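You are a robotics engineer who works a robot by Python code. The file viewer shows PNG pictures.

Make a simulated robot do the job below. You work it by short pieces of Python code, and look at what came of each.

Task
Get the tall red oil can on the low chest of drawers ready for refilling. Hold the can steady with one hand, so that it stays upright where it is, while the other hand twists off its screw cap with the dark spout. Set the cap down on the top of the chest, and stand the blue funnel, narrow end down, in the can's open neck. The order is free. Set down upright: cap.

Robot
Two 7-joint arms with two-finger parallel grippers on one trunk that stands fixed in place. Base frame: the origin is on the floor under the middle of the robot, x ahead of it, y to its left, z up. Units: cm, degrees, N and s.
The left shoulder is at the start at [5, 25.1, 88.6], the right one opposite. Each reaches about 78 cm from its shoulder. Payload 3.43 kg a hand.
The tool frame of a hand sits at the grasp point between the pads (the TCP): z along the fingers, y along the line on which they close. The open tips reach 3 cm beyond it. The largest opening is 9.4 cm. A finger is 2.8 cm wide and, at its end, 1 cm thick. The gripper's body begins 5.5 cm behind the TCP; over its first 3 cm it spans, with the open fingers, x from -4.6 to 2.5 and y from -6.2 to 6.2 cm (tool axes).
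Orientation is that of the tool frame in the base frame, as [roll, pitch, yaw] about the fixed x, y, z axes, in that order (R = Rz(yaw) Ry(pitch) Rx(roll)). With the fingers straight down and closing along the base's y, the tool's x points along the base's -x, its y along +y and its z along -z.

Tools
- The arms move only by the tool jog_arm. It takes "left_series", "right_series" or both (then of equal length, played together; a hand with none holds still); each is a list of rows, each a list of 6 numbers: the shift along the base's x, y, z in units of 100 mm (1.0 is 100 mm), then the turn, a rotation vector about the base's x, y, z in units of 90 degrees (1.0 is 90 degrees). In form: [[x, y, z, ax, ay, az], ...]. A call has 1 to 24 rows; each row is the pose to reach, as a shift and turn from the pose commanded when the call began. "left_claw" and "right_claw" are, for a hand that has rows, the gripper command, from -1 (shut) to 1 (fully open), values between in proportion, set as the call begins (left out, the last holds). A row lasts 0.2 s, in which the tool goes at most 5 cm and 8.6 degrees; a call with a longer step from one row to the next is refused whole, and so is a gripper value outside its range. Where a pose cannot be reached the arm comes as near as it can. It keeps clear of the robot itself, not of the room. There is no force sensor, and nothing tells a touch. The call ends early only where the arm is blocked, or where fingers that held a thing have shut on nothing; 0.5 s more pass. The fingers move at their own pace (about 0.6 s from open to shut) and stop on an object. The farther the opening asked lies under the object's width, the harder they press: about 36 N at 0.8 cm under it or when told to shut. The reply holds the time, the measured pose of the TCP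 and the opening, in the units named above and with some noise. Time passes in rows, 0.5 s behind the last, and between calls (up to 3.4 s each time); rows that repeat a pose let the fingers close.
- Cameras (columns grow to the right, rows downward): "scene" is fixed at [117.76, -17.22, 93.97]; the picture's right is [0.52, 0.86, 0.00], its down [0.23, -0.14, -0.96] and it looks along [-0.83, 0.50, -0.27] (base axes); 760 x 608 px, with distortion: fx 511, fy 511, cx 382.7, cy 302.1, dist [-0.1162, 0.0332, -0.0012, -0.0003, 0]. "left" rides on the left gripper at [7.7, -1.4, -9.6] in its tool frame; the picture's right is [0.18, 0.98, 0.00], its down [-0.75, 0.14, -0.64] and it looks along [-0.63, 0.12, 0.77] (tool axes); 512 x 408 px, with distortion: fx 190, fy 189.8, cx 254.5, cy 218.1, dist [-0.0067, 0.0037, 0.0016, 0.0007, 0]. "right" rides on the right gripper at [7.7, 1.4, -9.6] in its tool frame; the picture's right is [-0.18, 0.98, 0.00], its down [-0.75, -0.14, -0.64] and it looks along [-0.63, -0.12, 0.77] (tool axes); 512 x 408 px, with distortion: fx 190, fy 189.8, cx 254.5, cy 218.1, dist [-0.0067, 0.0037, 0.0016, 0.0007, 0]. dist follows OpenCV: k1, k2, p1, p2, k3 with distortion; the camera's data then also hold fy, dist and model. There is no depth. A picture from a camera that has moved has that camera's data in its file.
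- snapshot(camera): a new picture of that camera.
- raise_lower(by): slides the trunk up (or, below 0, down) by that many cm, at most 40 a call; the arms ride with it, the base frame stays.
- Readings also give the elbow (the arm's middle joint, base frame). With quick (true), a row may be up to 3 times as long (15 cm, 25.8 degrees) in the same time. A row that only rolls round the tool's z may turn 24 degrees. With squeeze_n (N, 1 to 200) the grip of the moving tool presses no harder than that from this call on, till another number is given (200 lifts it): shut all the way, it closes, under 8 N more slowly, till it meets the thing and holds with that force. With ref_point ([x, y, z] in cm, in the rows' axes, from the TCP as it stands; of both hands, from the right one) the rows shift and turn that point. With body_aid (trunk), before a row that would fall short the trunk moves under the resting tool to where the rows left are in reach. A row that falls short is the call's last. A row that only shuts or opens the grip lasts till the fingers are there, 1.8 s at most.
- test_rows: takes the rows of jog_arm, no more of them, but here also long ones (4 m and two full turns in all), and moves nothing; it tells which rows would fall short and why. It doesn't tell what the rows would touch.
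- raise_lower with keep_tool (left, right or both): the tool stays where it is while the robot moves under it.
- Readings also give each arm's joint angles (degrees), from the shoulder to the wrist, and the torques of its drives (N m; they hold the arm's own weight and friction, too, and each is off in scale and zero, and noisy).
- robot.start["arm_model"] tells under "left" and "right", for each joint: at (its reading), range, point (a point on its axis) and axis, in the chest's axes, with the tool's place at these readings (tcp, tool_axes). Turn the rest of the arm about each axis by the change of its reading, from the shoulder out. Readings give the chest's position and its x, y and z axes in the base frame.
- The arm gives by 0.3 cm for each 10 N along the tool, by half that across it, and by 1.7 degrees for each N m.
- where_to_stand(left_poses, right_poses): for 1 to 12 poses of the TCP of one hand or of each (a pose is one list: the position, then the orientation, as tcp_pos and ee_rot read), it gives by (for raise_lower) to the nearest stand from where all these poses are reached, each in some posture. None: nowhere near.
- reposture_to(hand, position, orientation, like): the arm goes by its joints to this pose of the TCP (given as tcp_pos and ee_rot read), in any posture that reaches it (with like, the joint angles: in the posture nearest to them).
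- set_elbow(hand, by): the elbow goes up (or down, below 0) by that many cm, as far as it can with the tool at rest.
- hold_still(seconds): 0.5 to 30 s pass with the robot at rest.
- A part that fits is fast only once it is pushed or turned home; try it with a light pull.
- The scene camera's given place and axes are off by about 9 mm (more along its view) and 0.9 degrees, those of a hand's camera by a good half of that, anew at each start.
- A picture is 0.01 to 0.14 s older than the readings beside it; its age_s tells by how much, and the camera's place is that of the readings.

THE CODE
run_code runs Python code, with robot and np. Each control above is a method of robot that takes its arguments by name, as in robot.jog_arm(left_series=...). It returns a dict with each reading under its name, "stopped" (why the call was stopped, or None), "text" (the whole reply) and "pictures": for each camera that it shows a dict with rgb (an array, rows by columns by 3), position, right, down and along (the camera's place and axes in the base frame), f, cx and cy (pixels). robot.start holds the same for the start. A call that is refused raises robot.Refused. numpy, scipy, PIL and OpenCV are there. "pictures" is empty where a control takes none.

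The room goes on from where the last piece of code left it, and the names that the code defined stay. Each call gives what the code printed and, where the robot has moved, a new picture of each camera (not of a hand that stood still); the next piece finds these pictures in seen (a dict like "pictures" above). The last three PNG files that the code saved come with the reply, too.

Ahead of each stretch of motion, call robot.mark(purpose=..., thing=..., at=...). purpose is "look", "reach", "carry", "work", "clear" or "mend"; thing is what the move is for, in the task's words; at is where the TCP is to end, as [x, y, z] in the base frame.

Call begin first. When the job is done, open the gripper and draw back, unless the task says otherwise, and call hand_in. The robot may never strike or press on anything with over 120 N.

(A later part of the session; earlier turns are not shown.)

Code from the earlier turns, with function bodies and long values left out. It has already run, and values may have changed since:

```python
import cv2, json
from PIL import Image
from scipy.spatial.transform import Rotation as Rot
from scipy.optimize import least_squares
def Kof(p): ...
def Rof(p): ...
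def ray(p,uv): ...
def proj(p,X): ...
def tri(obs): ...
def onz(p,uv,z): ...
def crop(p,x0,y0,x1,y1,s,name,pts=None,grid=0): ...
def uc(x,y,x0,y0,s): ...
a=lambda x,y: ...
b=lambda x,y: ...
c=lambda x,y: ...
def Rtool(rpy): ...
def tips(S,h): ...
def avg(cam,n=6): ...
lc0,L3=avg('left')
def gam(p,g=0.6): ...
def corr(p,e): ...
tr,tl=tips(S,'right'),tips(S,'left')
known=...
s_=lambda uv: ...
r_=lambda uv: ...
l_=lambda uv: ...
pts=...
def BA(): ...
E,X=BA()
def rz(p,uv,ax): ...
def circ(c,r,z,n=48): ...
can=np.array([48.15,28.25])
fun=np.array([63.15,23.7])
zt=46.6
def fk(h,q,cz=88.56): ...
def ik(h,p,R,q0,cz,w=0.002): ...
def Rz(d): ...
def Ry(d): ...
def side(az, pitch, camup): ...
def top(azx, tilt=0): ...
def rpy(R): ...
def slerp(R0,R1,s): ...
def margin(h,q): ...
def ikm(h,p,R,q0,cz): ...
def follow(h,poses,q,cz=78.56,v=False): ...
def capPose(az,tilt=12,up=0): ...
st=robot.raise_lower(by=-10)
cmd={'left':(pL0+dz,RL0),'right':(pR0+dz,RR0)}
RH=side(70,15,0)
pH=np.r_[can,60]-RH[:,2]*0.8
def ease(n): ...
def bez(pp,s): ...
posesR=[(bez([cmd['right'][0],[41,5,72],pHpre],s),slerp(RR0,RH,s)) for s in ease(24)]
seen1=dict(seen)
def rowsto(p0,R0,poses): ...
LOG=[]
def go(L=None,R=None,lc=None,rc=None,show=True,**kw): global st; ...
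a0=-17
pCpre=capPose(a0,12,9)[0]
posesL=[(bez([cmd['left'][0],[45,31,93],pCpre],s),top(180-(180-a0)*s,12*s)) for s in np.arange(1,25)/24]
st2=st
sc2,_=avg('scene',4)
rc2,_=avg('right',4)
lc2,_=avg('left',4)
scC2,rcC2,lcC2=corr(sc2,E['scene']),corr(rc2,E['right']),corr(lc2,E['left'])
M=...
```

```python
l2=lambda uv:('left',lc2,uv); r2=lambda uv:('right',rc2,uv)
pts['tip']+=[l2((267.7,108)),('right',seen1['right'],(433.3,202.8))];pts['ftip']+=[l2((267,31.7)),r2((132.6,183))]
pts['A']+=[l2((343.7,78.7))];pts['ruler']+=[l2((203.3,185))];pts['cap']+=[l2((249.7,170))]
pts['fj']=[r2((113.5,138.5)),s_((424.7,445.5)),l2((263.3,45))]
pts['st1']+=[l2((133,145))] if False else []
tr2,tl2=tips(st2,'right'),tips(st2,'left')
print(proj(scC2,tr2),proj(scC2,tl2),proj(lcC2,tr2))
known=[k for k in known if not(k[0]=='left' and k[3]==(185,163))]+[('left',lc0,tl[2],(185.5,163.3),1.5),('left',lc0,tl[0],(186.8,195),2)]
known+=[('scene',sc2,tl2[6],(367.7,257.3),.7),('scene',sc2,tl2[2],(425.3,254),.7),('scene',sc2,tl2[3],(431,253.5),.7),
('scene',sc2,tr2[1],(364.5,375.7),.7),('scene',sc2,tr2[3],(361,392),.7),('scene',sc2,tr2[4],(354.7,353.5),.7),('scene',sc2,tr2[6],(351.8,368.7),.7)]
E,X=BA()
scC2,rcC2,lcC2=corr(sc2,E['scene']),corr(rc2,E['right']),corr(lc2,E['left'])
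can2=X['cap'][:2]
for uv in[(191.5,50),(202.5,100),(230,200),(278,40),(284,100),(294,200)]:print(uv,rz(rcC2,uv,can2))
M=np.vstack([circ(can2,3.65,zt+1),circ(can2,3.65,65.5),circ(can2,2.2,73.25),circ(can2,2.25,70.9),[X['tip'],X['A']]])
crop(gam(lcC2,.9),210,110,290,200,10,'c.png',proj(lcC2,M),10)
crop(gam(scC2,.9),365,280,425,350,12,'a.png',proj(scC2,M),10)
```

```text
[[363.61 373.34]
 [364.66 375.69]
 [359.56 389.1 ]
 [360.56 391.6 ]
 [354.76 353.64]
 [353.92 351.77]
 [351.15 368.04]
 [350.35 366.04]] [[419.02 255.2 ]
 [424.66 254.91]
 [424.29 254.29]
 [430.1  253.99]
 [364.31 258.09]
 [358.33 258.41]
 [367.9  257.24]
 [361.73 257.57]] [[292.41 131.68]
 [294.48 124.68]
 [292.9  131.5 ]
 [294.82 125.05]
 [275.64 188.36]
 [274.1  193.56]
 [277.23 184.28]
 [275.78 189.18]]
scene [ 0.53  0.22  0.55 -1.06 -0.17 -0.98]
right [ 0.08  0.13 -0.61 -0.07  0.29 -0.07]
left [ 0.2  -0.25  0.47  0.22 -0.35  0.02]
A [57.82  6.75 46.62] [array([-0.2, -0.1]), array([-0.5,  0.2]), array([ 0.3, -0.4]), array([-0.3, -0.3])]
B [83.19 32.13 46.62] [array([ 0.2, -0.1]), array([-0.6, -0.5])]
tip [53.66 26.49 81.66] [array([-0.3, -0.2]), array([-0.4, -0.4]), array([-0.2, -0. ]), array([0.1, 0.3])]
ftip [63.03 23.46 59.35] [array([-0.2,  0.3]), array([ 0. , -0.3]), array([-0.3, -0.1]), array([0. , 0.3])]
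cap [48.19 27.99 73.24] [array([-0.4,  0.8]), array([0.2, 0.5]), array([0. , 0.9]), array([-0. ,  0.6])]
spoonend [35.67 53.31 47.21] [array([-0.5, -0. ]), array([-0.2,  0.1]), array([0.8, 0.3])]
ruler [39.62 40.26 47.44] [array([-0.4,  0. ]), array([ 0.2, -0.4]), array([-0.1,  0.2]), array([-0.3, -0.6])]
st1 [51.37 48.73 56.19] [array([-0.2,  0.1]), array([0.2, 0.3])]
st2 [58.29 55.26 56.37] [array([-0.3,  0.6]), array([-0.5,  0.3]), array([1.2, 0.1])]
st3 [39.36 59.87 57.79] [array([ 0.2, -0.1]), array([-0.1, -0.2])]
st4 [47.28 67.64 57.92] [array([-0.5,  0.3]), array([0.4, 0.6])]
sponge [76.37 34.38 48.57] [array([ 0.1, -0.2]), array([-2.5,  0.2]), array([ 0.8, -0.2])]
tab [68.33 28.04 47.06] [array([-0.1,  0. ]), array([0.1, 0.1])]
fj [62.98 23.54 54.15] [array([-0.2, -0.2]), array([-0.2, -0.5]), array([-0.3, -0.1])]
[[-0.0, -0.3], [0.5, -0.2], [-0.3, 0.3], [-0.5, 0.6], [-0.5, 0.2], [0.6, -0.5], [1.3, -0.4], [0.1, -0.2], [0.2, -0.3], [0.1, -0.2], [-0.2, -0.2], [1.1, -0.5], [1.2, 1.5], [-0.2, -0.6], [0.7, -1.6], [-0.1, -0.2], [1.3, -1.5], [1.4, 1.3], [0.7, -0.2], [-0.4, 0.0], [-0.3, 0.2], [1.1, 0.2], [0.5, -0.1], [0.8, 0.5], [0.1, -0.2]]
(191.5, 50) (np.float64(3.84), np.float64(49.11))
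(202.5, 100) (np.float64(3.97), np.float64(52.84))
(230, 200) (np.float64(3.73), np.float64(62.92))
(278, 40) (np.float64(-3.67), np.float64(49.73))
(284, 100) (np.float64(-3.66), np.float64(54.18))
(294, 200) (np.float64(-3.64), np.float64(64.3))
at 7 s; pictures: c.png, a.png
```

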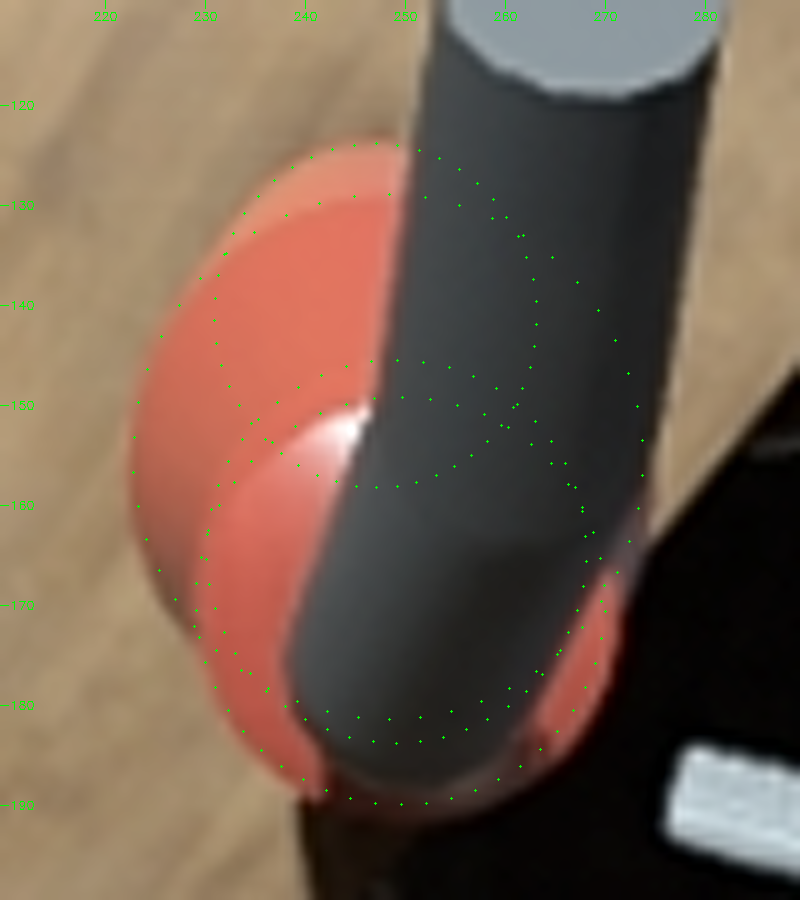

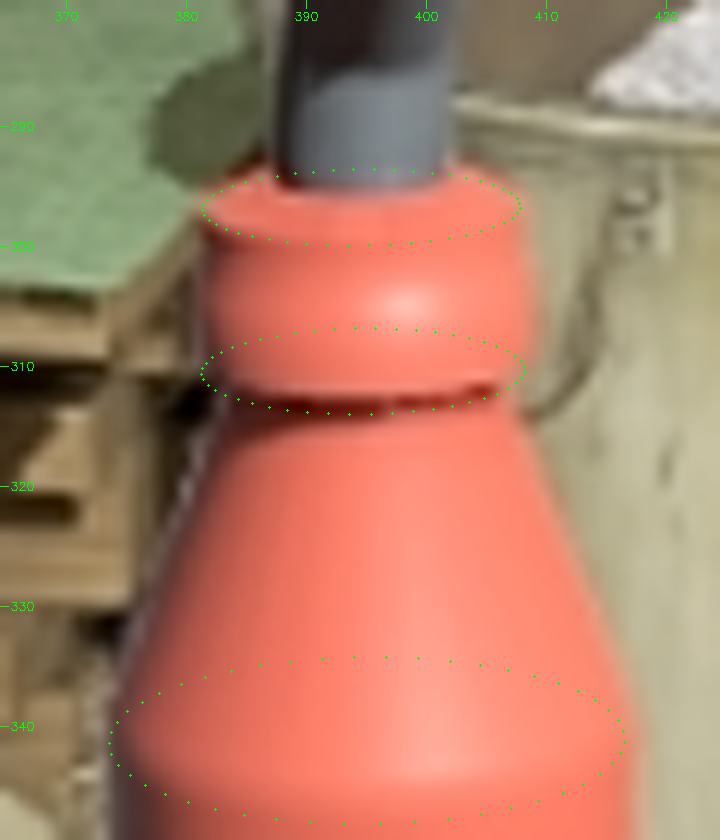

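```python
can=np.array([48.2,28.05]);fun=np.array([63.02,23.5]);zt=46.65
cmd['right']=(cmd['right'][0]+[.03,.04,.13],cmd['right'][1]);cmd['left']=(cmd['left'][0]+[.02,-.05,0],cmd['left'][1])
piv=np.r_[can,72.15];a0=-16
pH=np.r_[can,60]-RH[:,2]*0.8
def lin(P0,P1,ss):return [(P0[0]*(1-s)+P1[0]*s,slerp(P0[1],P1[1],s)) for s in ss]
L0=cmd['left'];L1=capPose(a0)
robot.mark(purpose="reach",thing="tall red oil can",at=list(map(float,pH)))
go(lin(L0,L1,[.08,.18,.3,.42,.52,.6]),lin(cmd['right'],(pH,RH),[.14,.36,.58,.78,.92,1]),show=False)
robot.mark(purpose="reach",thing="screw cap with the dark spout",at=list(map(float,L1[0])))
go(lin(L0,L1,[.7,.8,.89,.96,1]),[(pH,RH)]*5,rc=-1,squeeze_n=60);
```

```text
left err [ 0.12 -0.12 -0.02] [ 0.03  0.1  -0.1 ]
right err [ 0.01 -0.02 -0.03] [-0.21  0.02  0.31]
t: 10.3
left_tcp_pos: [47.74, 28.16, 73.94]
left_ee_rot: [179.9, -11.8, -16.1]
left_grip_width: 9.41
left_joint angles: [-51.8, 129.2, 64.8, 97.5, 108.5, -82.1, -153.8]
left_joint torques: [12.31, 3.04, 6.16, -2.91, -0.11, 0.18, 0.07]
left_elbow: [21.2, 46.97, 90.48]
right_tcp_pos: [47.91, 27.33, 60.2]
right_ee_rot: [-179.8, 74.8, -109.5]
right_grip_width: 7.75
right_joint angles: [74.0, -12.4, -96.1, 60.6, -144.0, 7.1, -137.5]
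right_joint torques: [11.66, -2.65, 4.67, 0.82, -0.09, -0.49, -0.02]
right_elbow: [32.62, -16.77, 70.31]
left joints allow a turn about the tool's z of: [20.0, -340.0]
right joints allow a turn about the tool's z of: [90.0, -60.0]
trunk travel left (down, up): [-0.1, 43.0]
chest position: [0.04, -0.08, 78.61]
chest axes: [[1.0, 0.0, 0.0], [0.0, 1.0, 0.0], [0.0, 0.0, 1.0]]
left err [-0.06 -0.   -0.17] [-0.04  0.22 -0.12]
right err [-0.03  0.01 -0.01] [-0.21  0.02  0.31]
at 10 s; pictures: scene, right, left
```

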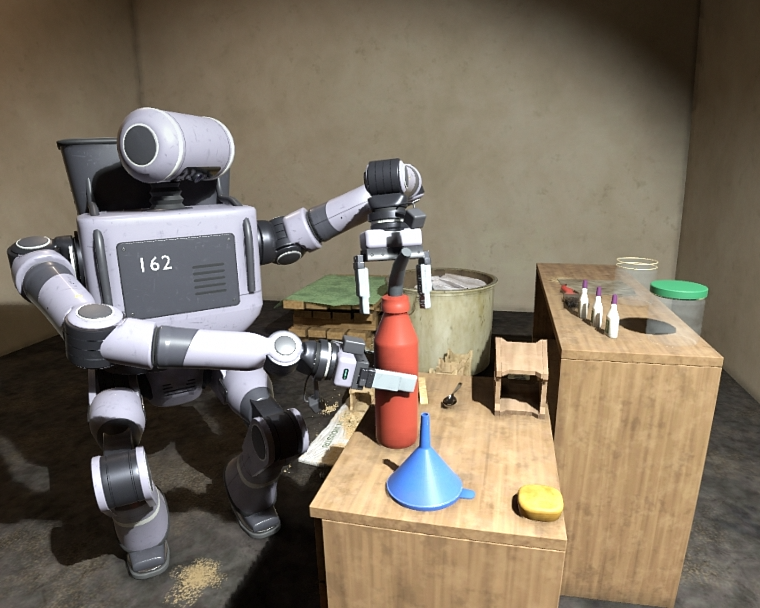

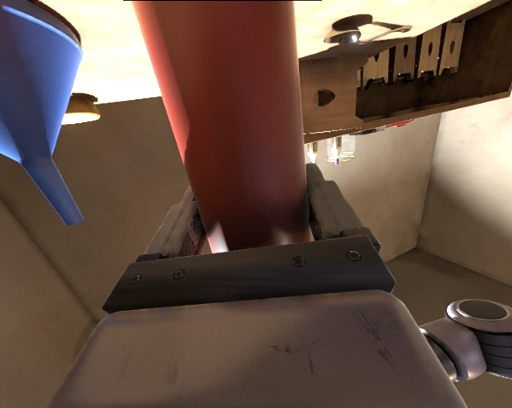

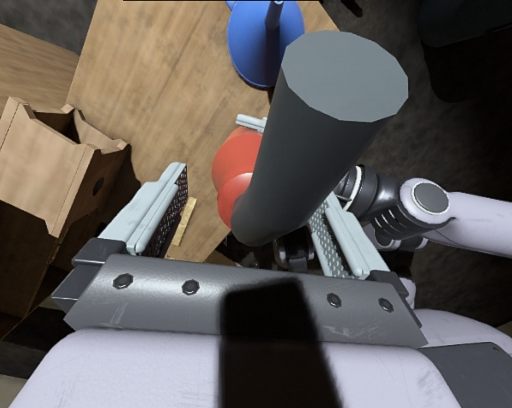

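```python
st3=st
sc3,L=avg('scene',3);rc3,_=avg('right',3);lc3,_=avg('left',3)
print({k:v for k,v in L[0].items() if k!='pictures'})
scC3,rcC3,lcC3=corr(sc3,E['scene']),corr(rc3,E['right']),corr(lc3,E['left'])
M=np.vstack([circ(can,3.68,55),circ(can,3.68,60),circ(can,3.65,65.5),circ(can,2.2,73.35),circ(can,2.3,71.9),[X['tip'],X['A'],X['ftip'],X['fj']]])
crop(gam(scC3,.8),330,210,450,410,5,'a.png',proj(scC3,np.vstack([circ(can,2.2,73.35),tips(st,'right'),tips(st,'left')])),10)
crop(gam(rcC3,.7),0,0,400,280,2.5,'b.png',proj(rcC3,np.vstack([M,tips(st,'right')])),20)
crop(gam(lcC3,.9),160,20,420,270,4,'c.png',proj(lcC3,np.vstack([M,tips(st,'left')])),10)
```

```text
{'stopped': None, 'text': 'taken', 'taken': ''}
at 10 s; pictures: a.png, b.png, c.png
```

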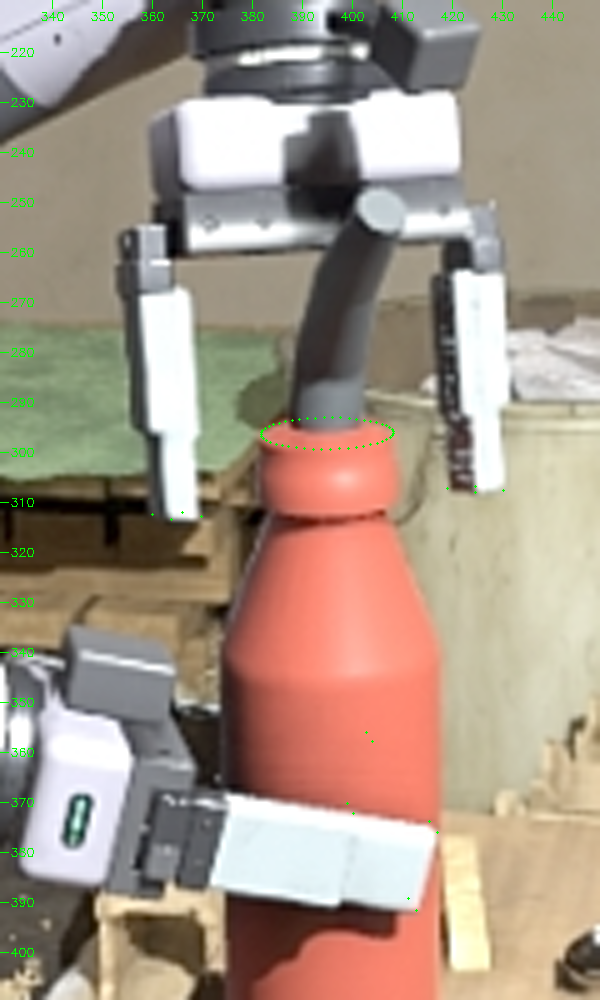

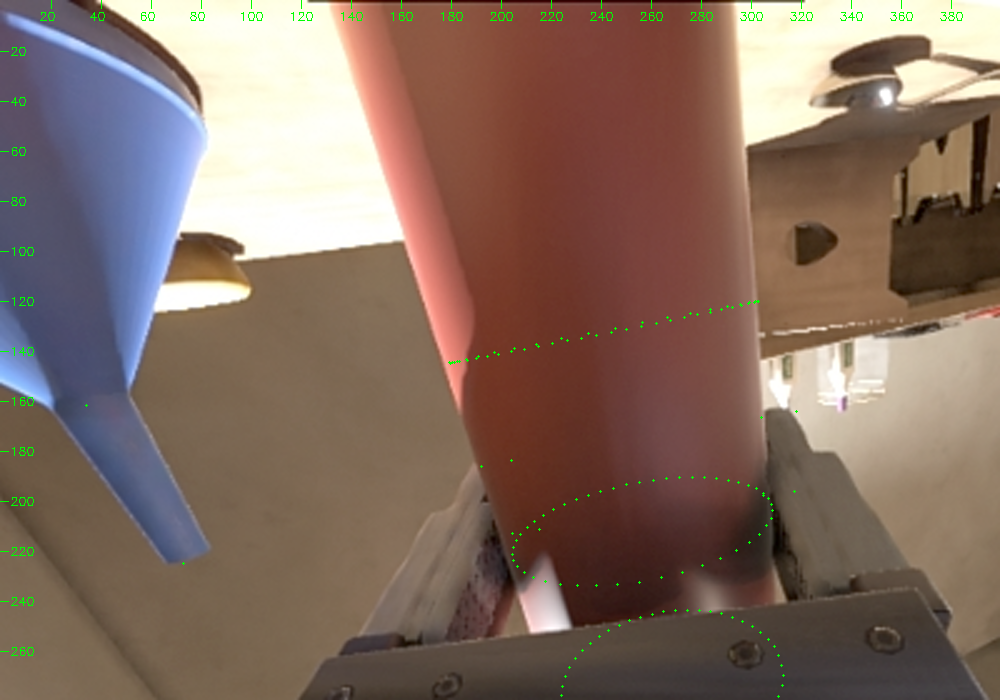

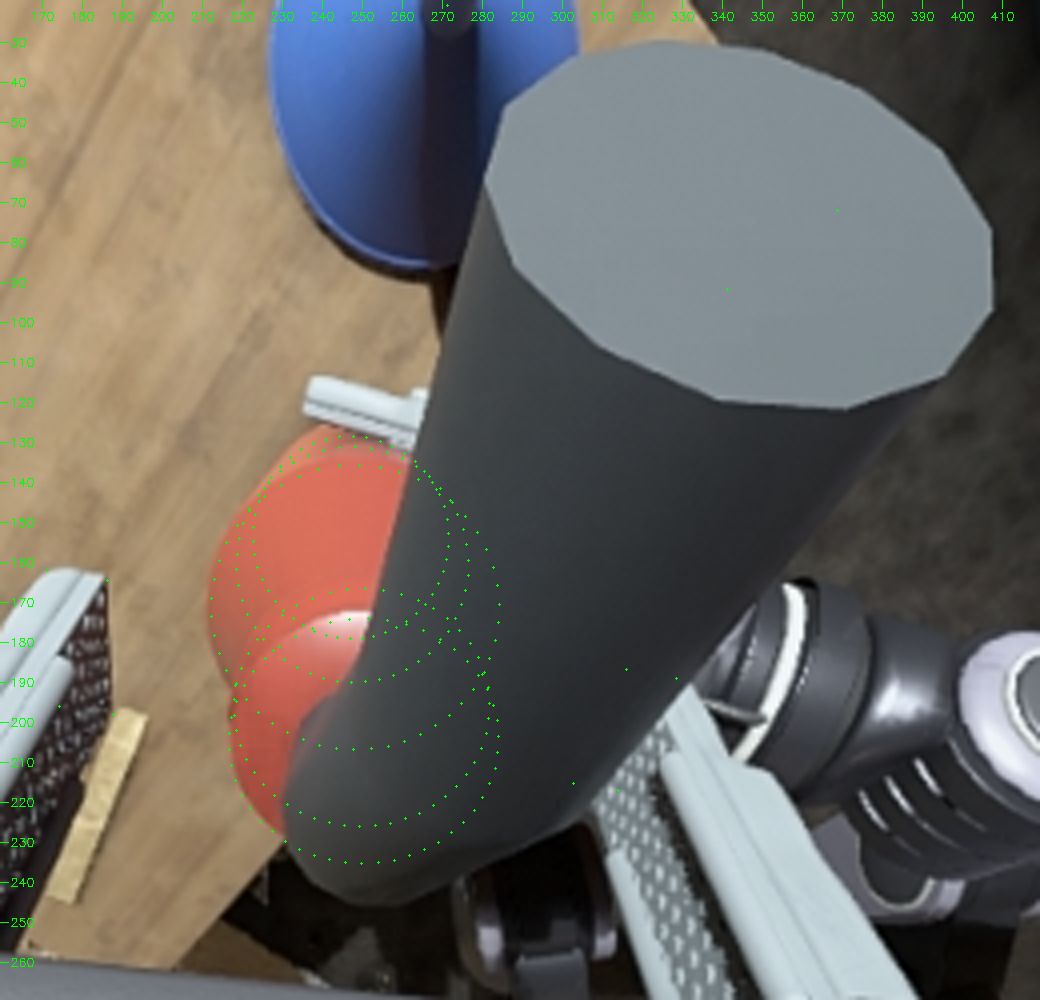

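```python
go([cmd['left']],lc=-1)
print(st['left_grip_width'],st['right_grip_width'])
assert 3.9<st['left_grip_width']<4.9 and 6.8<st['right_grip_width']<7.55
st4=st;sc4,_=avg('scene',2);lc4,_=avg('left',2);rc4,_=avg('right',2)
def tw(d):return capPose(a0+d,12,0.3*d/360)
robot.mark(purpose="work",thing="screw cap with the dark spout",at=list(map(float,tw(330)[0])))
ds=[3,9]+list(np.linspace(17,190,22))
go([tw(d) for d in ds]);
```

```text
t: 11.8
left_tcp_pos: [47.75, 28.18, 73.95]
left_ee_rot: [179.9, -11.9, -16.1]
left_grip_width: 4.66
left_joint angles: [-51.8, 129.1, 64.8, 97.5, 108.5, -82.0, -153.8]
left_joint torques: [12.14, 3.07, 6.18, -2.9, -0.11, 0.2, 0.08]
left_elbow: [21.29, 47.06, 90.4]
right_tcp_pos: [47.91, 27.32, 60.21]
right_ee_rot: [-179.6, 75.0, -109.6]
right_grip_width: 7.75
right_joint angles: [74.0, -12.4, -96.1, 60.6, -144.0, 7.1, -137.6]
right_joint torques: [11.95, -2.87, 4.61, 0.83, -0.04, -0.47, -0.03]
right_elbow: [32.62, -16.77, 70.31]
left joints allow a turn about the tool's z of: [20.0, -340.0]
trunk travel left (down, up): [-0.1, 43.0]
chest position: [0.04, -0.08, 78.61]
chest axes: [[1.0, 0.0, 0.0], [0.0, 1.0, 0.0], [0.0, 0.0, 1.0]]
left err [-0.05  0.02 -0.16] [-0.07  0.12 -0.12]
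right err [-0.03 -0.    0.  ] [-0.04 -0.1   0.01]
4.66 7.75
Traceback (most recent call last):
  File "code17", line 4, in <module>
    assert 3.9<st['left_grip_width']<4.9 and 6.8<st['right_grip_width']<7.55
           ^^^^^^^^^^^^^^^^^^^^^^^^^^^^^^^^^^^^^^^^^^^^^^^^^^^^^^^^^^^^^^^^^
AssertionError
at 12 s; pictures: scene, left
```

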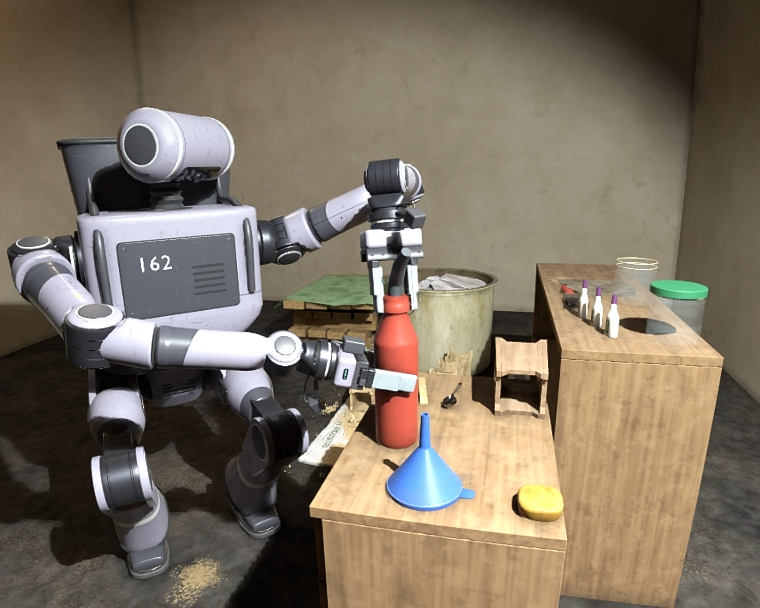

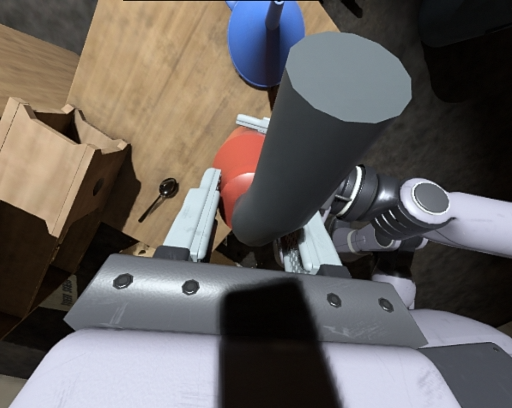

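```python
st4=st;sc4,_=avg('scene',2);lc4,_=avg('left',2);rc4,_=avg('right',2)
def tw(d):return capPose(a0+d,12,0.3*d/360)
robot.mark(purpose="work",thing="screw cap with the dark spout",at=list(map(float,tw(330)[0])))
ds=[3,9]+list(np.linspace(17,190,22))
go([tw(d) for d in ds]);
sc5,_=avg('scene',3);rc5,_=avg('right',2)
crop(gam(sc5,.8),330,210,450,410,5,'a.png',proj(scC3,circ(can,2.2,73.35)),10)
Image.fromarray(np.hstack([gam(rc4,.7)['rgb'],gam(rc5,.7)['rgb']])).save('b.png')
```

```text
t: 17.1
left_tcp_pos: [48.91, 28.14, 74.36]
left_ee_rot: [178.7, -11.1, 174.6]
left_grip_width: 4.65
left_joint angles: [-54.3, 146.6, 56.2, 72.3, 124.7, -99.1, 24.2]
left_joint torques: [13.65, 3.12, 5.8, -1.38, 2.36, -1.29, 0.15]
left_elbow: [26.82, 40.21, 92.86]
right_tcp_pos: [47.63, 27.27, 60.34]
right_ee_rot: [-177.8, 75.6, -107.1]
right_grip_width: 7.46
right_joint angles: [73.3, -11.9, -95.6, 61.5, -145.0, 6.8, -138.1]
right_joint torques: [11.28, -0.32, 4.67, -2.95, 0.25, 0.27, 0.33]
right_elbow: [32.29, -16.77, 70.22]
left joints allow a turn about the tool's z of: [200.0, -140.0]
trunk travel left (down, up): [-0.1, 43.0]
chest position: [0.03, -0.09, 78.65]
chest axes: [[1.0, 0.0, 0.0002], [0.0, 1.0, 0.0001], [-0.0002, -0.0001, 1.0]]
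left err [0.3  0.13 0.1 ] [ 1.18 -1.02  0.34]
right err [-0.31 -0.05  0.13] [ 0.39 -0.72  0.77]
at 17 s; pictures: scene, right, left, a.png, b.png
```

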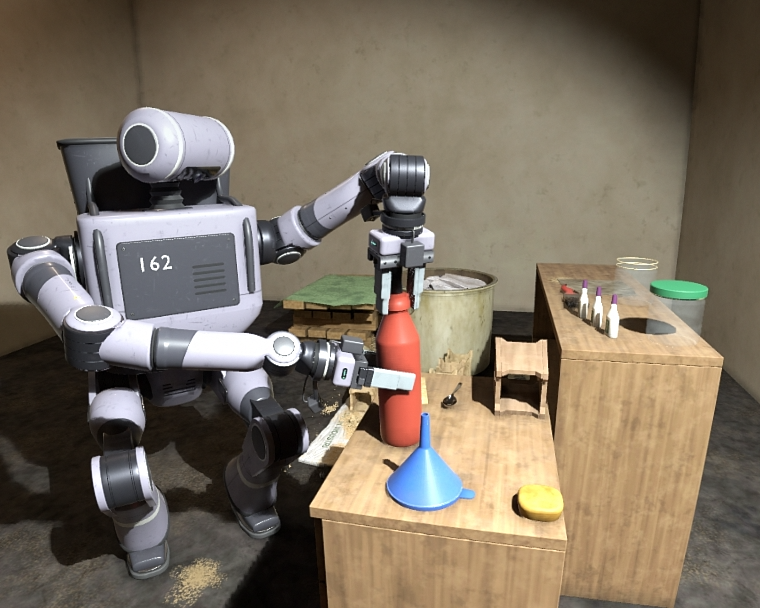

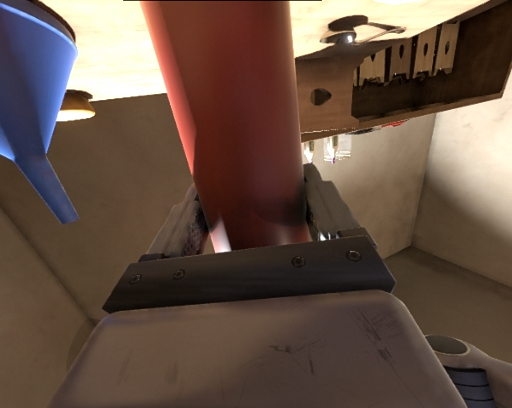

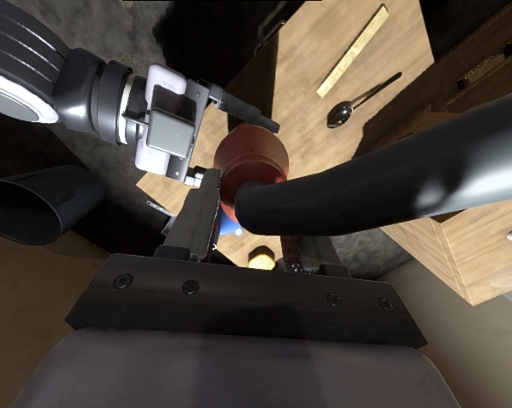

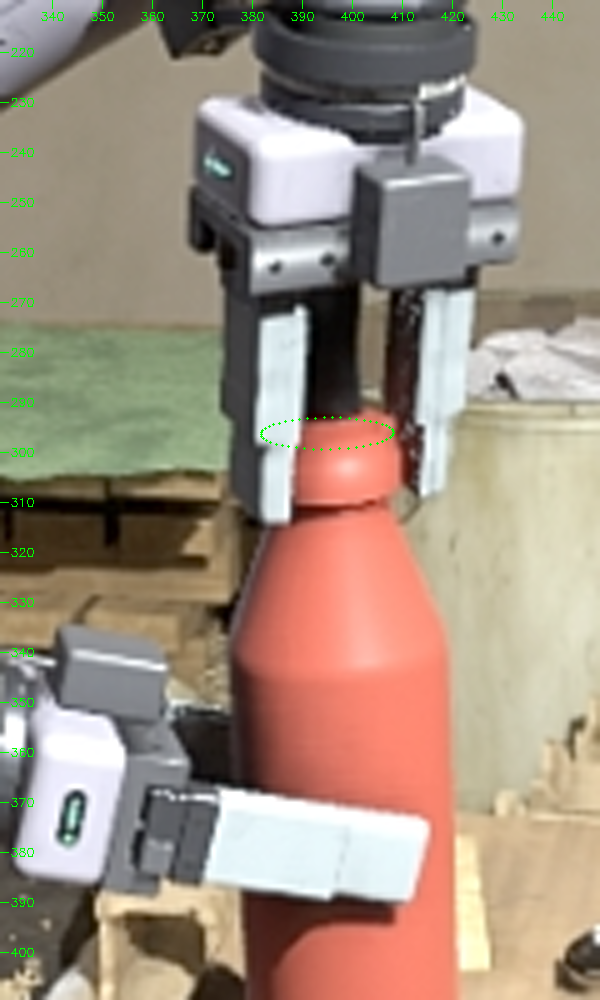

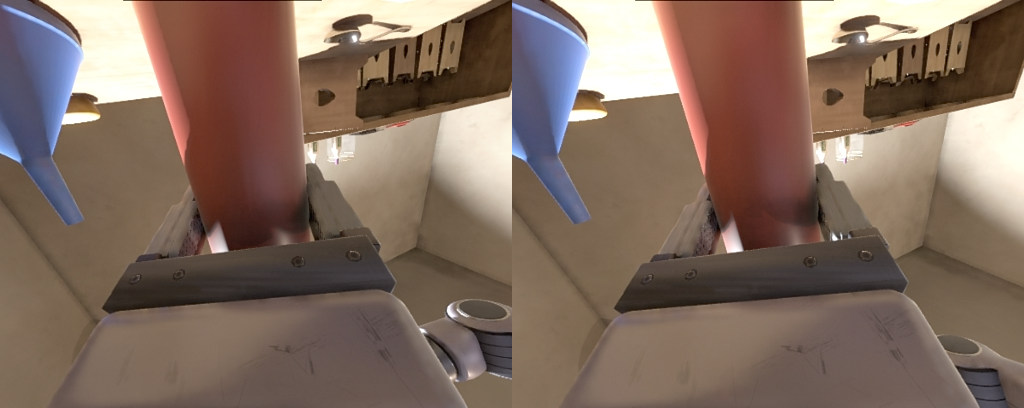

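```python
st5=st;lc5,_=avg('left',4)
scC5,rcC5,lcC5=corr(sc5,E['scene']),corr(rc5,E['right']),corr(lc5,E['left'])
def edges(p,v,x0,x1,thr=0.22):
    im=p['rgb'].astype(float);r=((im[...,0]-im[...,1])/(im[...,0]+im[...,1]+10))[v-1:v+2,x0:x1].mean(0)
    xs=np.where(r>thr)[0];i,j=xs[0],xs[-1]
    return x0+i-(r[i]-thr)/(r[i]-r[i-1]+1e-9),x0+j+(r[j]-thr)/(r[j]-r[min(j+1,len(r)-1)]+1e-9)
for nm,p in(('start',scC2),('held',scC3),('now',scC5)):
    print(nm,[(v,[float(rz(p,(u,v),can)[0]) for u in edges(p,v,371,424,.25)]) for v in(320,330,342,350,396,404,412,425)])
for nm,p in(('held',rcC3),('now',rcC5)):
    print(nm,[(v,[tuple(map(float,rz(p,(u,v),can))) for u in edges(p,v,125,299+v//25,.12 if v<100 else .2)]) for v in(10,40)])
M=np.vstack([circ(can,3.68,50),circ(can,3.68,55),circ(can,3.68,60)])
crop(gam(rcC5,.7),100,0,400,280,3,'b.png',proj(rcC5,np.vstack([M,tips(st,'right')])),20)
M=np.vstack([circ(can,3.65,65.5),circ(can,2.2,73.6),circ(can,1.2,73.6),circ(can,2.3,72.1)])
crop(gam(lcC5,.55),170,90,360,280,5,'c.png',proj(lcC5,np.vstack([M,tips(st,'left')])),10)
Image.fromarray(np.hstack([cv2.resize(q['rgb'][270:460,355:440],None,fx=5,fy=5,interpolation=cv2.INTER_CUBIC) for q in(sc4,sc5)])).save('a.png')
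```

```text
start [(320, [-2.31, 2.37]), (330, [-2.97, 3.04]), (342, [-3.45, 3.65]), (350, [-3.25, 3.64]), (396, [-3.68, 3.95]), (404, [-3.58, 3.62]), (412, [-3.56, 3.61]), (425, [-3.47, 3.6])]
held [(320, [-2.25, 2.4]), (330, [-2.88, 3.04]), (342, [-3.55, 3.67]), (350, [-3.39, 3.68]), (396, [-3.63, 3.95]), (404, [-3.61, 3.65]), (412, [-3.55, 3.64]), (425, [-3.46, 3.63])]
now [(320, [-2.15, 2.66]), (330, [-2.69, 3.36]), (342, [-3.23, 3.96]), (350, [-3.05, 4.03]), (396, [-3.02, 4.25]), (404, [-2.93, 4.32]), (412, [-3.28, 4.28]), (425, [-3.22, 4.28])]
held [(10, [(3.73, 49.33), (-3.58, 50.37)]), (40, [(3.75, 50.37), (-3.58, 51.45)])]
now [(10, [(3.19, 49.31), (-3.64, 50.32)]), (40, [(3.21, 50.37), (-3.66, 51.42)])]
at 17 s; pictures: b.png, c.png, a.png
```

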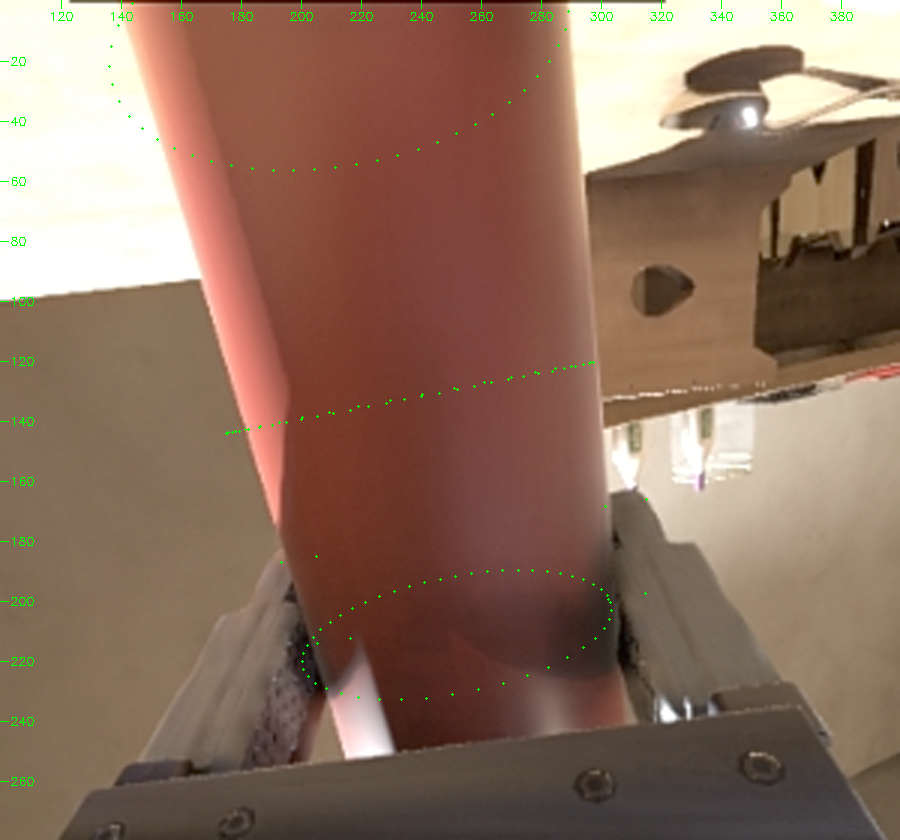

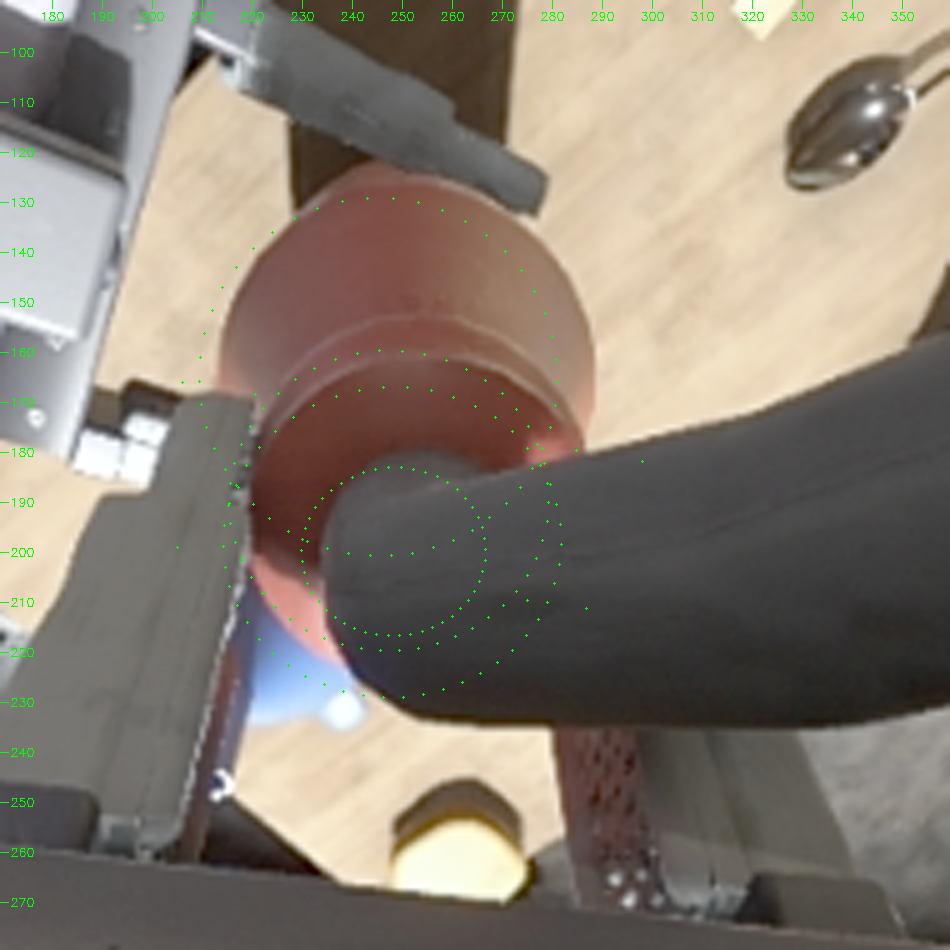

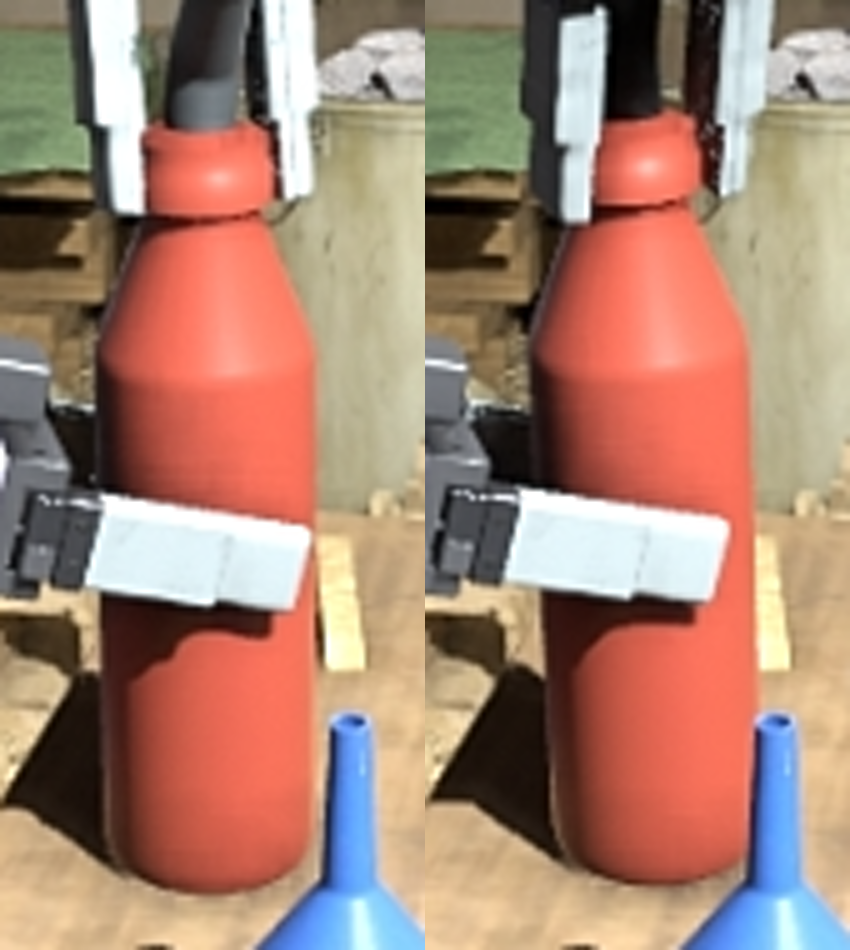

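```python
def fitc(p,uvs,z,r=None):
    Q=np.array([onz(p,uv,z)[:2] for uv in uvs])
    if r is None:o=least_squares(lambda v:np.linalg.norm(Q-v[:2],axis=1)-v[2],[*can,2.2])
    else:o=least_squares(lambda v:np.linalg.norm(Q-v[:2],axis=1)-r,[*can])
    return o.x,np.abs(o.fun).max().round(2)
cc=lambda x,y:uc(x,y,170,90,5)
rim=[cc(*q) for q in[(262,455),(300,400),(360,362),(420,354),(480,368),(540,405),(570,440),(255,580),(300,632),(345,663)]]
sh=[cc(*q) for q in[(220,370),(235,290),(290,215),(370,177),(450,180),(530,225),(580,295),(597,370),(590,430)]]
for z in(73.3,73.6,73.9):print(z,fitc(lcC5,rim,z))
for z in(65.3,65.7):print(z,fitc(lcC5,sh,z))
Rl=Rtool(st['left_ee_rot']);print('hand pivot',np.array(st['left_tcp_pos'])+Rl[:,2]*2, 'right', np.array(st['right_tcp_pos'])+Rtool(st['right_ee_rot'])[:,2]*.8)
c5=fitc(lcC5,rim,73.6)[0][:2]
def spout(c,az,dz=0):
    u=np.array([np.cos(np.radians(az)),np.sin(np.radians(az))]);K=[(0,73.3),(0,75.3),(2.8,78.95),(5.7,81.66)]
    return np.array([np.r_[c+u*(a[0]*(1-s)+b_[0]*s),a[1]*(1-s)+b_[1]*s+dz] for a,b_ in zip(K,K[1:]) for s in np.linspace(0,1,15)])
crop(gam(lcC5,.55),170,0,512,300,3,'c.png',proj(lcC5,np.vstack([spout(c5,174-d,.3) for d in(20,30,40,50,60)])),20)
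crop(gam(lc4,.8),170,90,360,280,5,'b.png',None,10)
```

```text
73.3 (array([47.93, 28.35,  2.26]), np.float64(0.04))
73.6 (array([47.81, 28.32,  2.2 ]), np.float64(0.04))
73.9 (array([47.68, 28.29,  2.14]), np.float64(0.04))
65.3 (array([48.05, 28.64,  3.91]), np.float64(0.08))
65.7 (array([47.95, 28.62,  3.83]), np.float64(0.07))
hand pivot [48.53 28.22 72.4 ] right [47.89 28.   60.14]
at 17 s; pictures: c.png, b.png
```

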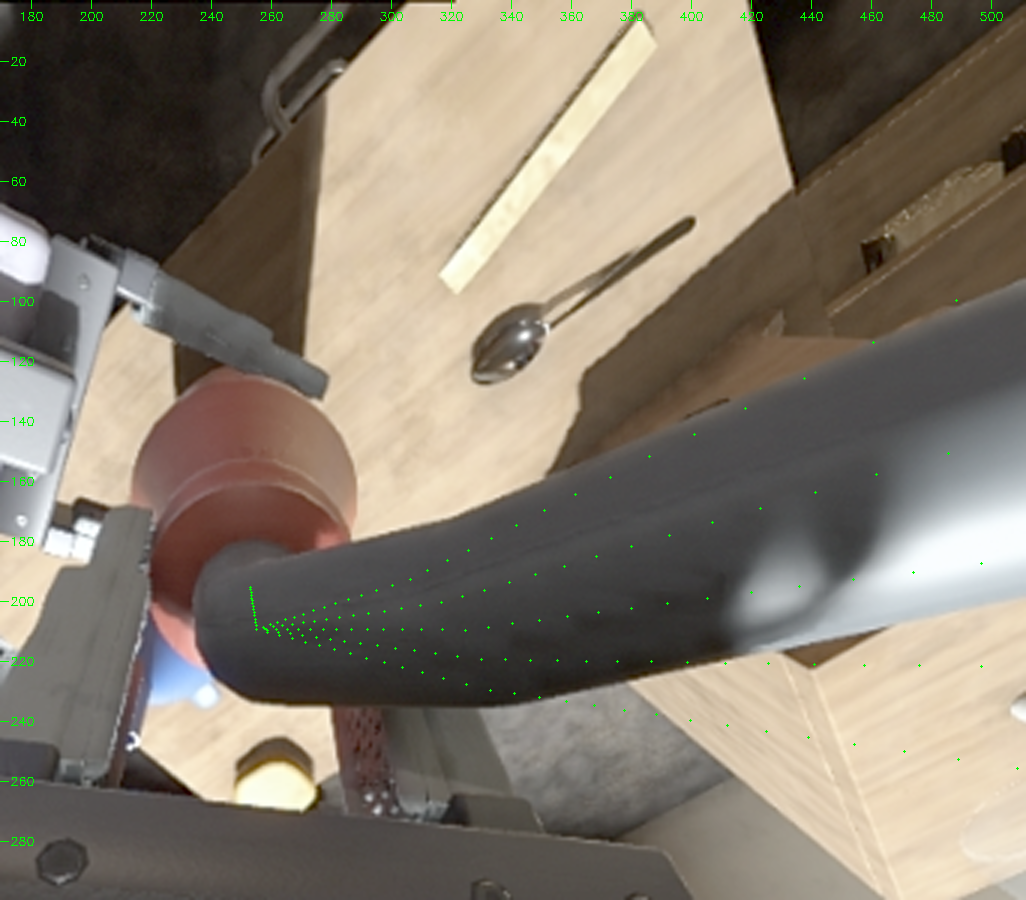

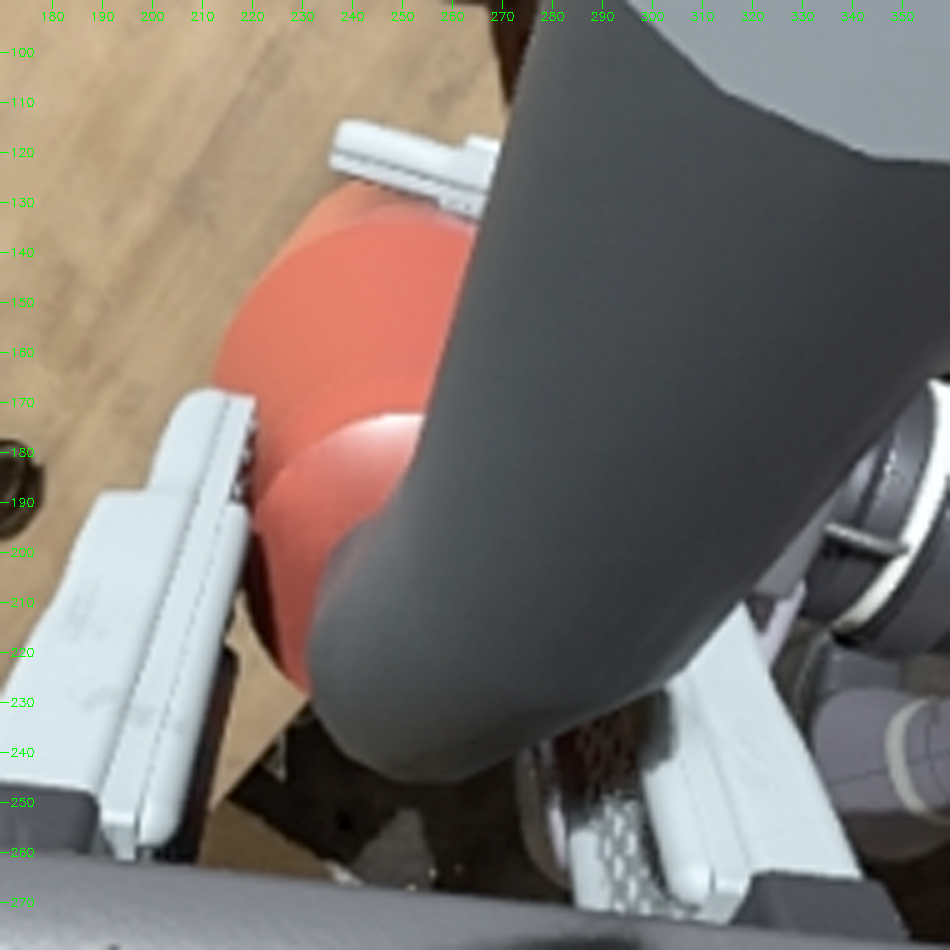

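```python
def tw2(d,c=np.array([48.3,28.45]),off=0.68):
    az=a0+d;R=top(az,12);u=np.array([np.cos(np.radians(az)),np.sin(np.radians(az)),0])
    return np.r_[c,72.15+0.28+0.45*(d-190)/360]-u*off-R[:,2]*2,R
ds=[193,199]+list(np.linspace(207,333,16))+[338]
poses=[]
for i,d in enumerate(ds):
    w=min(1,(i+1)/2);poses.append((tw(d)[0]*(1-w)+tw2(d)[0]*w,tw2(d)[1]))
t_=robot.test_rows(left_series=rowsto(*cmd['left'],poses))['text'];print(t_)
assert 'every row' in t_
robot.mark(purpose="work",thing="screw cap with the dark spout",at=list(map(float,poses[-1][0])))
go(poses);st6=st
sc6,_=avg('scene',3);lc6,_=avg('left',3)
Image.fromarray(np.hstack([cv2.resize(q['rgb'][270:460,355:440],None,fx=5,fy=5,interpolation=cv2.INTER_CUBIC) for q in(sc4,sc5,sc6)])).save('a.png')
```

```text
every row is in reach
t: 21.4
left_tcp_pos: [47.45, 28.98, 74.56]
left_ee_rot: [180.0, -11.7, -38.2]
left_grip_width: 4.65
left_joint angles: [-32.5, 138.5, 34.6, 94.9, 130.9, -68.1, 170.6]
left_joint torques: [11.26, 4.09, 5.86, -4.29, 0.4, 0.2, 0.02]
left_elbow: [18.87, 44.05, 97.2]
right_tcp_pos: [47.91, 27.25, 60.18]
right_ee_rot: [-180.0, 75.3, -109.9]
right_grip_width: 7.46
right_joint angles: [73.7, -12.1, -95.8, 60.9, -144.3, 6.9, -137.7]
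right_joint torques: [11.4, -2.94, 3.84, 0.5, 0.05, -0.25, -0.01]
right_elbow: [32.63, -16.92, 70.54]
left joints allow a turn about the tool's z of: [350.0, -10.0]
trunk travel left (down, up): [-0.1, 43.0]
chest position: [0.03, -0.08, 78.57]
chest axes: [[1.0, 0.0, 0.0001], [0.0, 1.0, 0.0001], [-0.0001, -0.0001, 1.0]]
left err [ 0.01 -0.14 -0.01] [ 0.19  0.24 -0.2 ]
right err [-0.03 -0.07 -0.03] [ 0.28 -0.1   0.1 ]
at 21 s; pictures: scene, right, left, a.png
```

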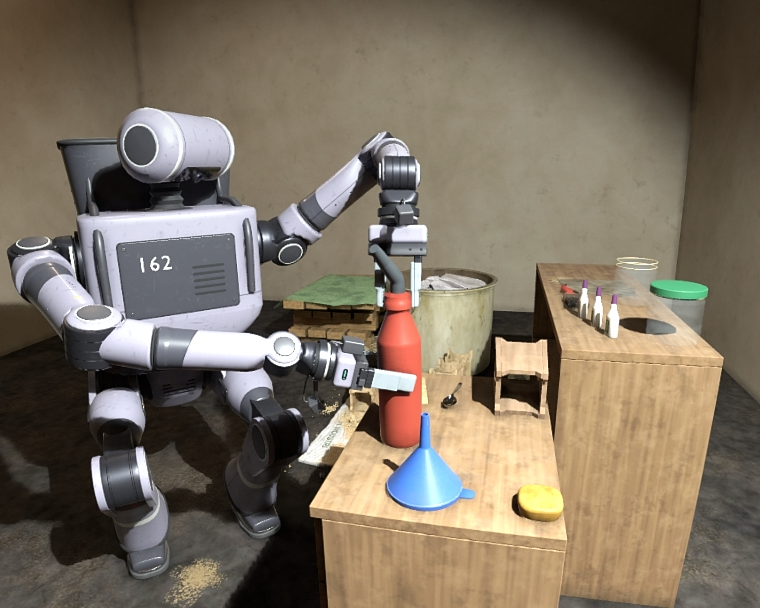

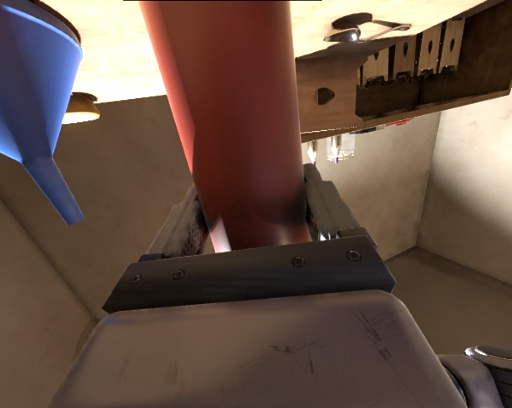

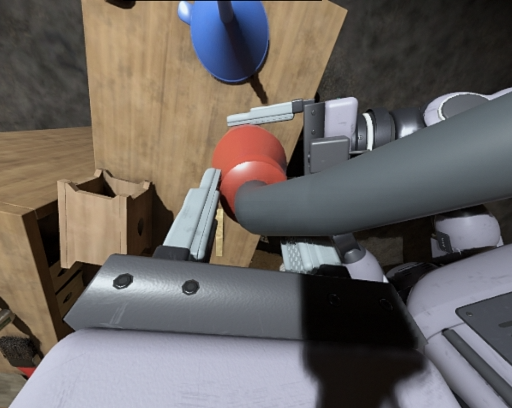

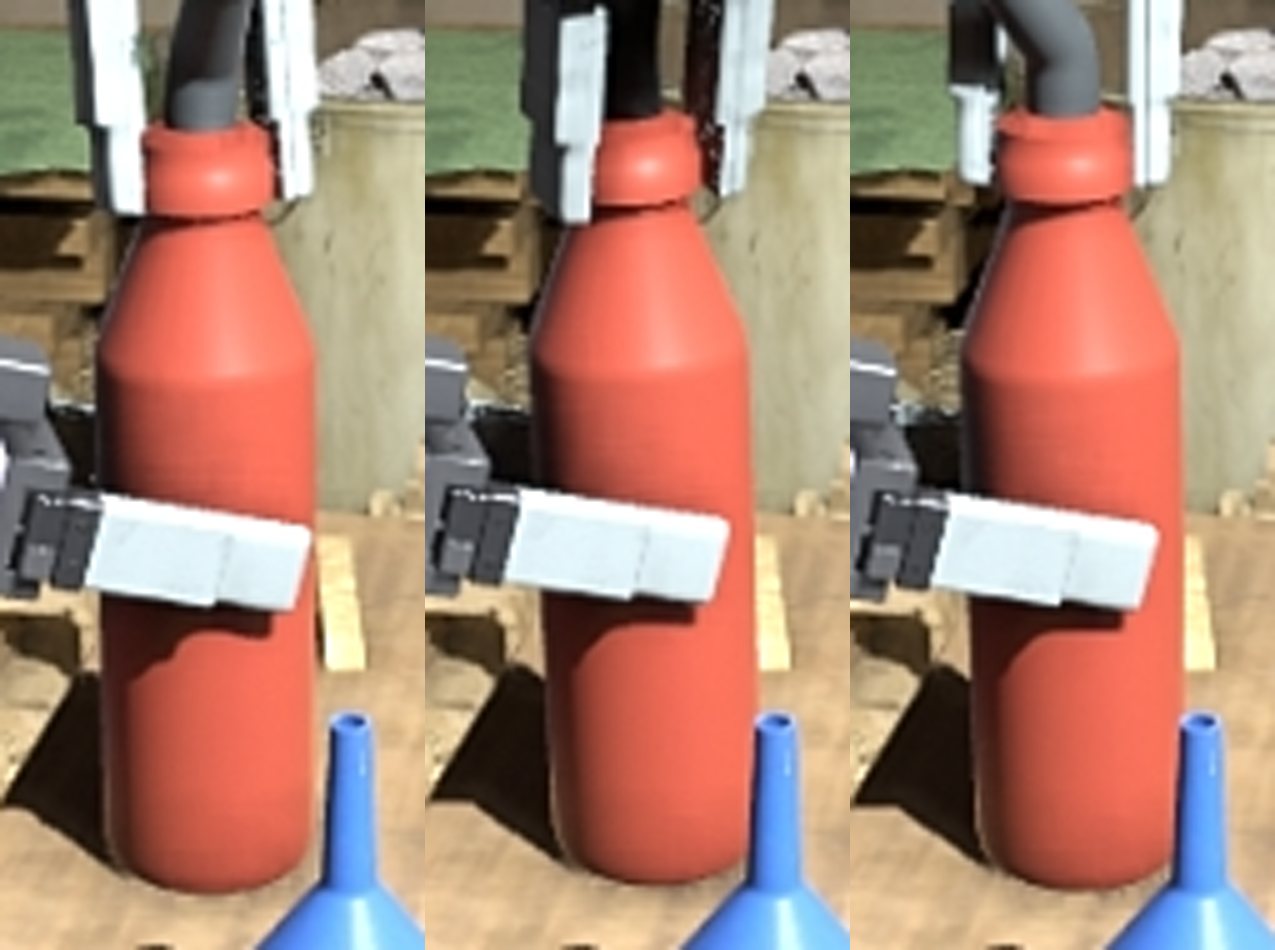

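```python
p6,R6=cmd['left']
robot.mark(purpose="work",thing="screw cap with the dark spout",at=list(map(float,p6+[0,0,.6])))
go([(p6+[0,0,.3],R6),(p6+[0,0,.6],R6)]);st7=st
sc7,_=avg('scene',3);lc7,_=avg('left',3)
Image.fromarray(np.hstack([cv2.resize(q['rgb'][235:460,355:440],None,fx=5,fy=5,interpolation=cv2.INTER_CUBIC) for q in(sc4,sc6,sc7)])).save('a.png')
```

```text
t: 22.2
left_tcp_pos: [47.43, 28.99, 75.13]
left_ee_rot: [179.9, -11.9, -38.2]
left_grip_width: 4.65
left_joint angles: [-32.1, 138.5, 34.9, 94.4, 131.3, -69.0, 170.2]
left_joint torques: [11.88, 4.66, 5.25, -4.61, 0.02, 0.2, 0.06]
left_elbow: [18.51, 44.11, 97.35]
right_tcp_pos: [47.92, 27.12, 60.24]
right_ee_rot: [-179.8, 74.9, -109.6]
right_grip_width: 7.46
right_joint angles: [74.1, -12.3, -96.2, 60.7, -143.9, 6.9, -137.5]
right_joint torques: [10.71, -2.68, 3.96, 0.9, 0.03, -0.26, 0.02]
right_elbow: [32.49, -17.09, 70.76]
left joints allow a turn about the tool's z of: [350.0, -10.0]
trunk travel left (down, up): [-0.1, 43.0]
chest position: [0.03, -0.08, 78.57]
chest axes: [[1.0, 0.0, 0.0002], [0.0, 1.0, 0.0001], [-0.0002, -0.0001, 1.0]]
left err [-0.01 -0.13 -0.04] [-0.02  0.14 -0.22]
right err [-0.02 -0.2   0.03] [-0.11 -0.01  0.21]
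at 22 s; pictures: scene, left, a.png
```

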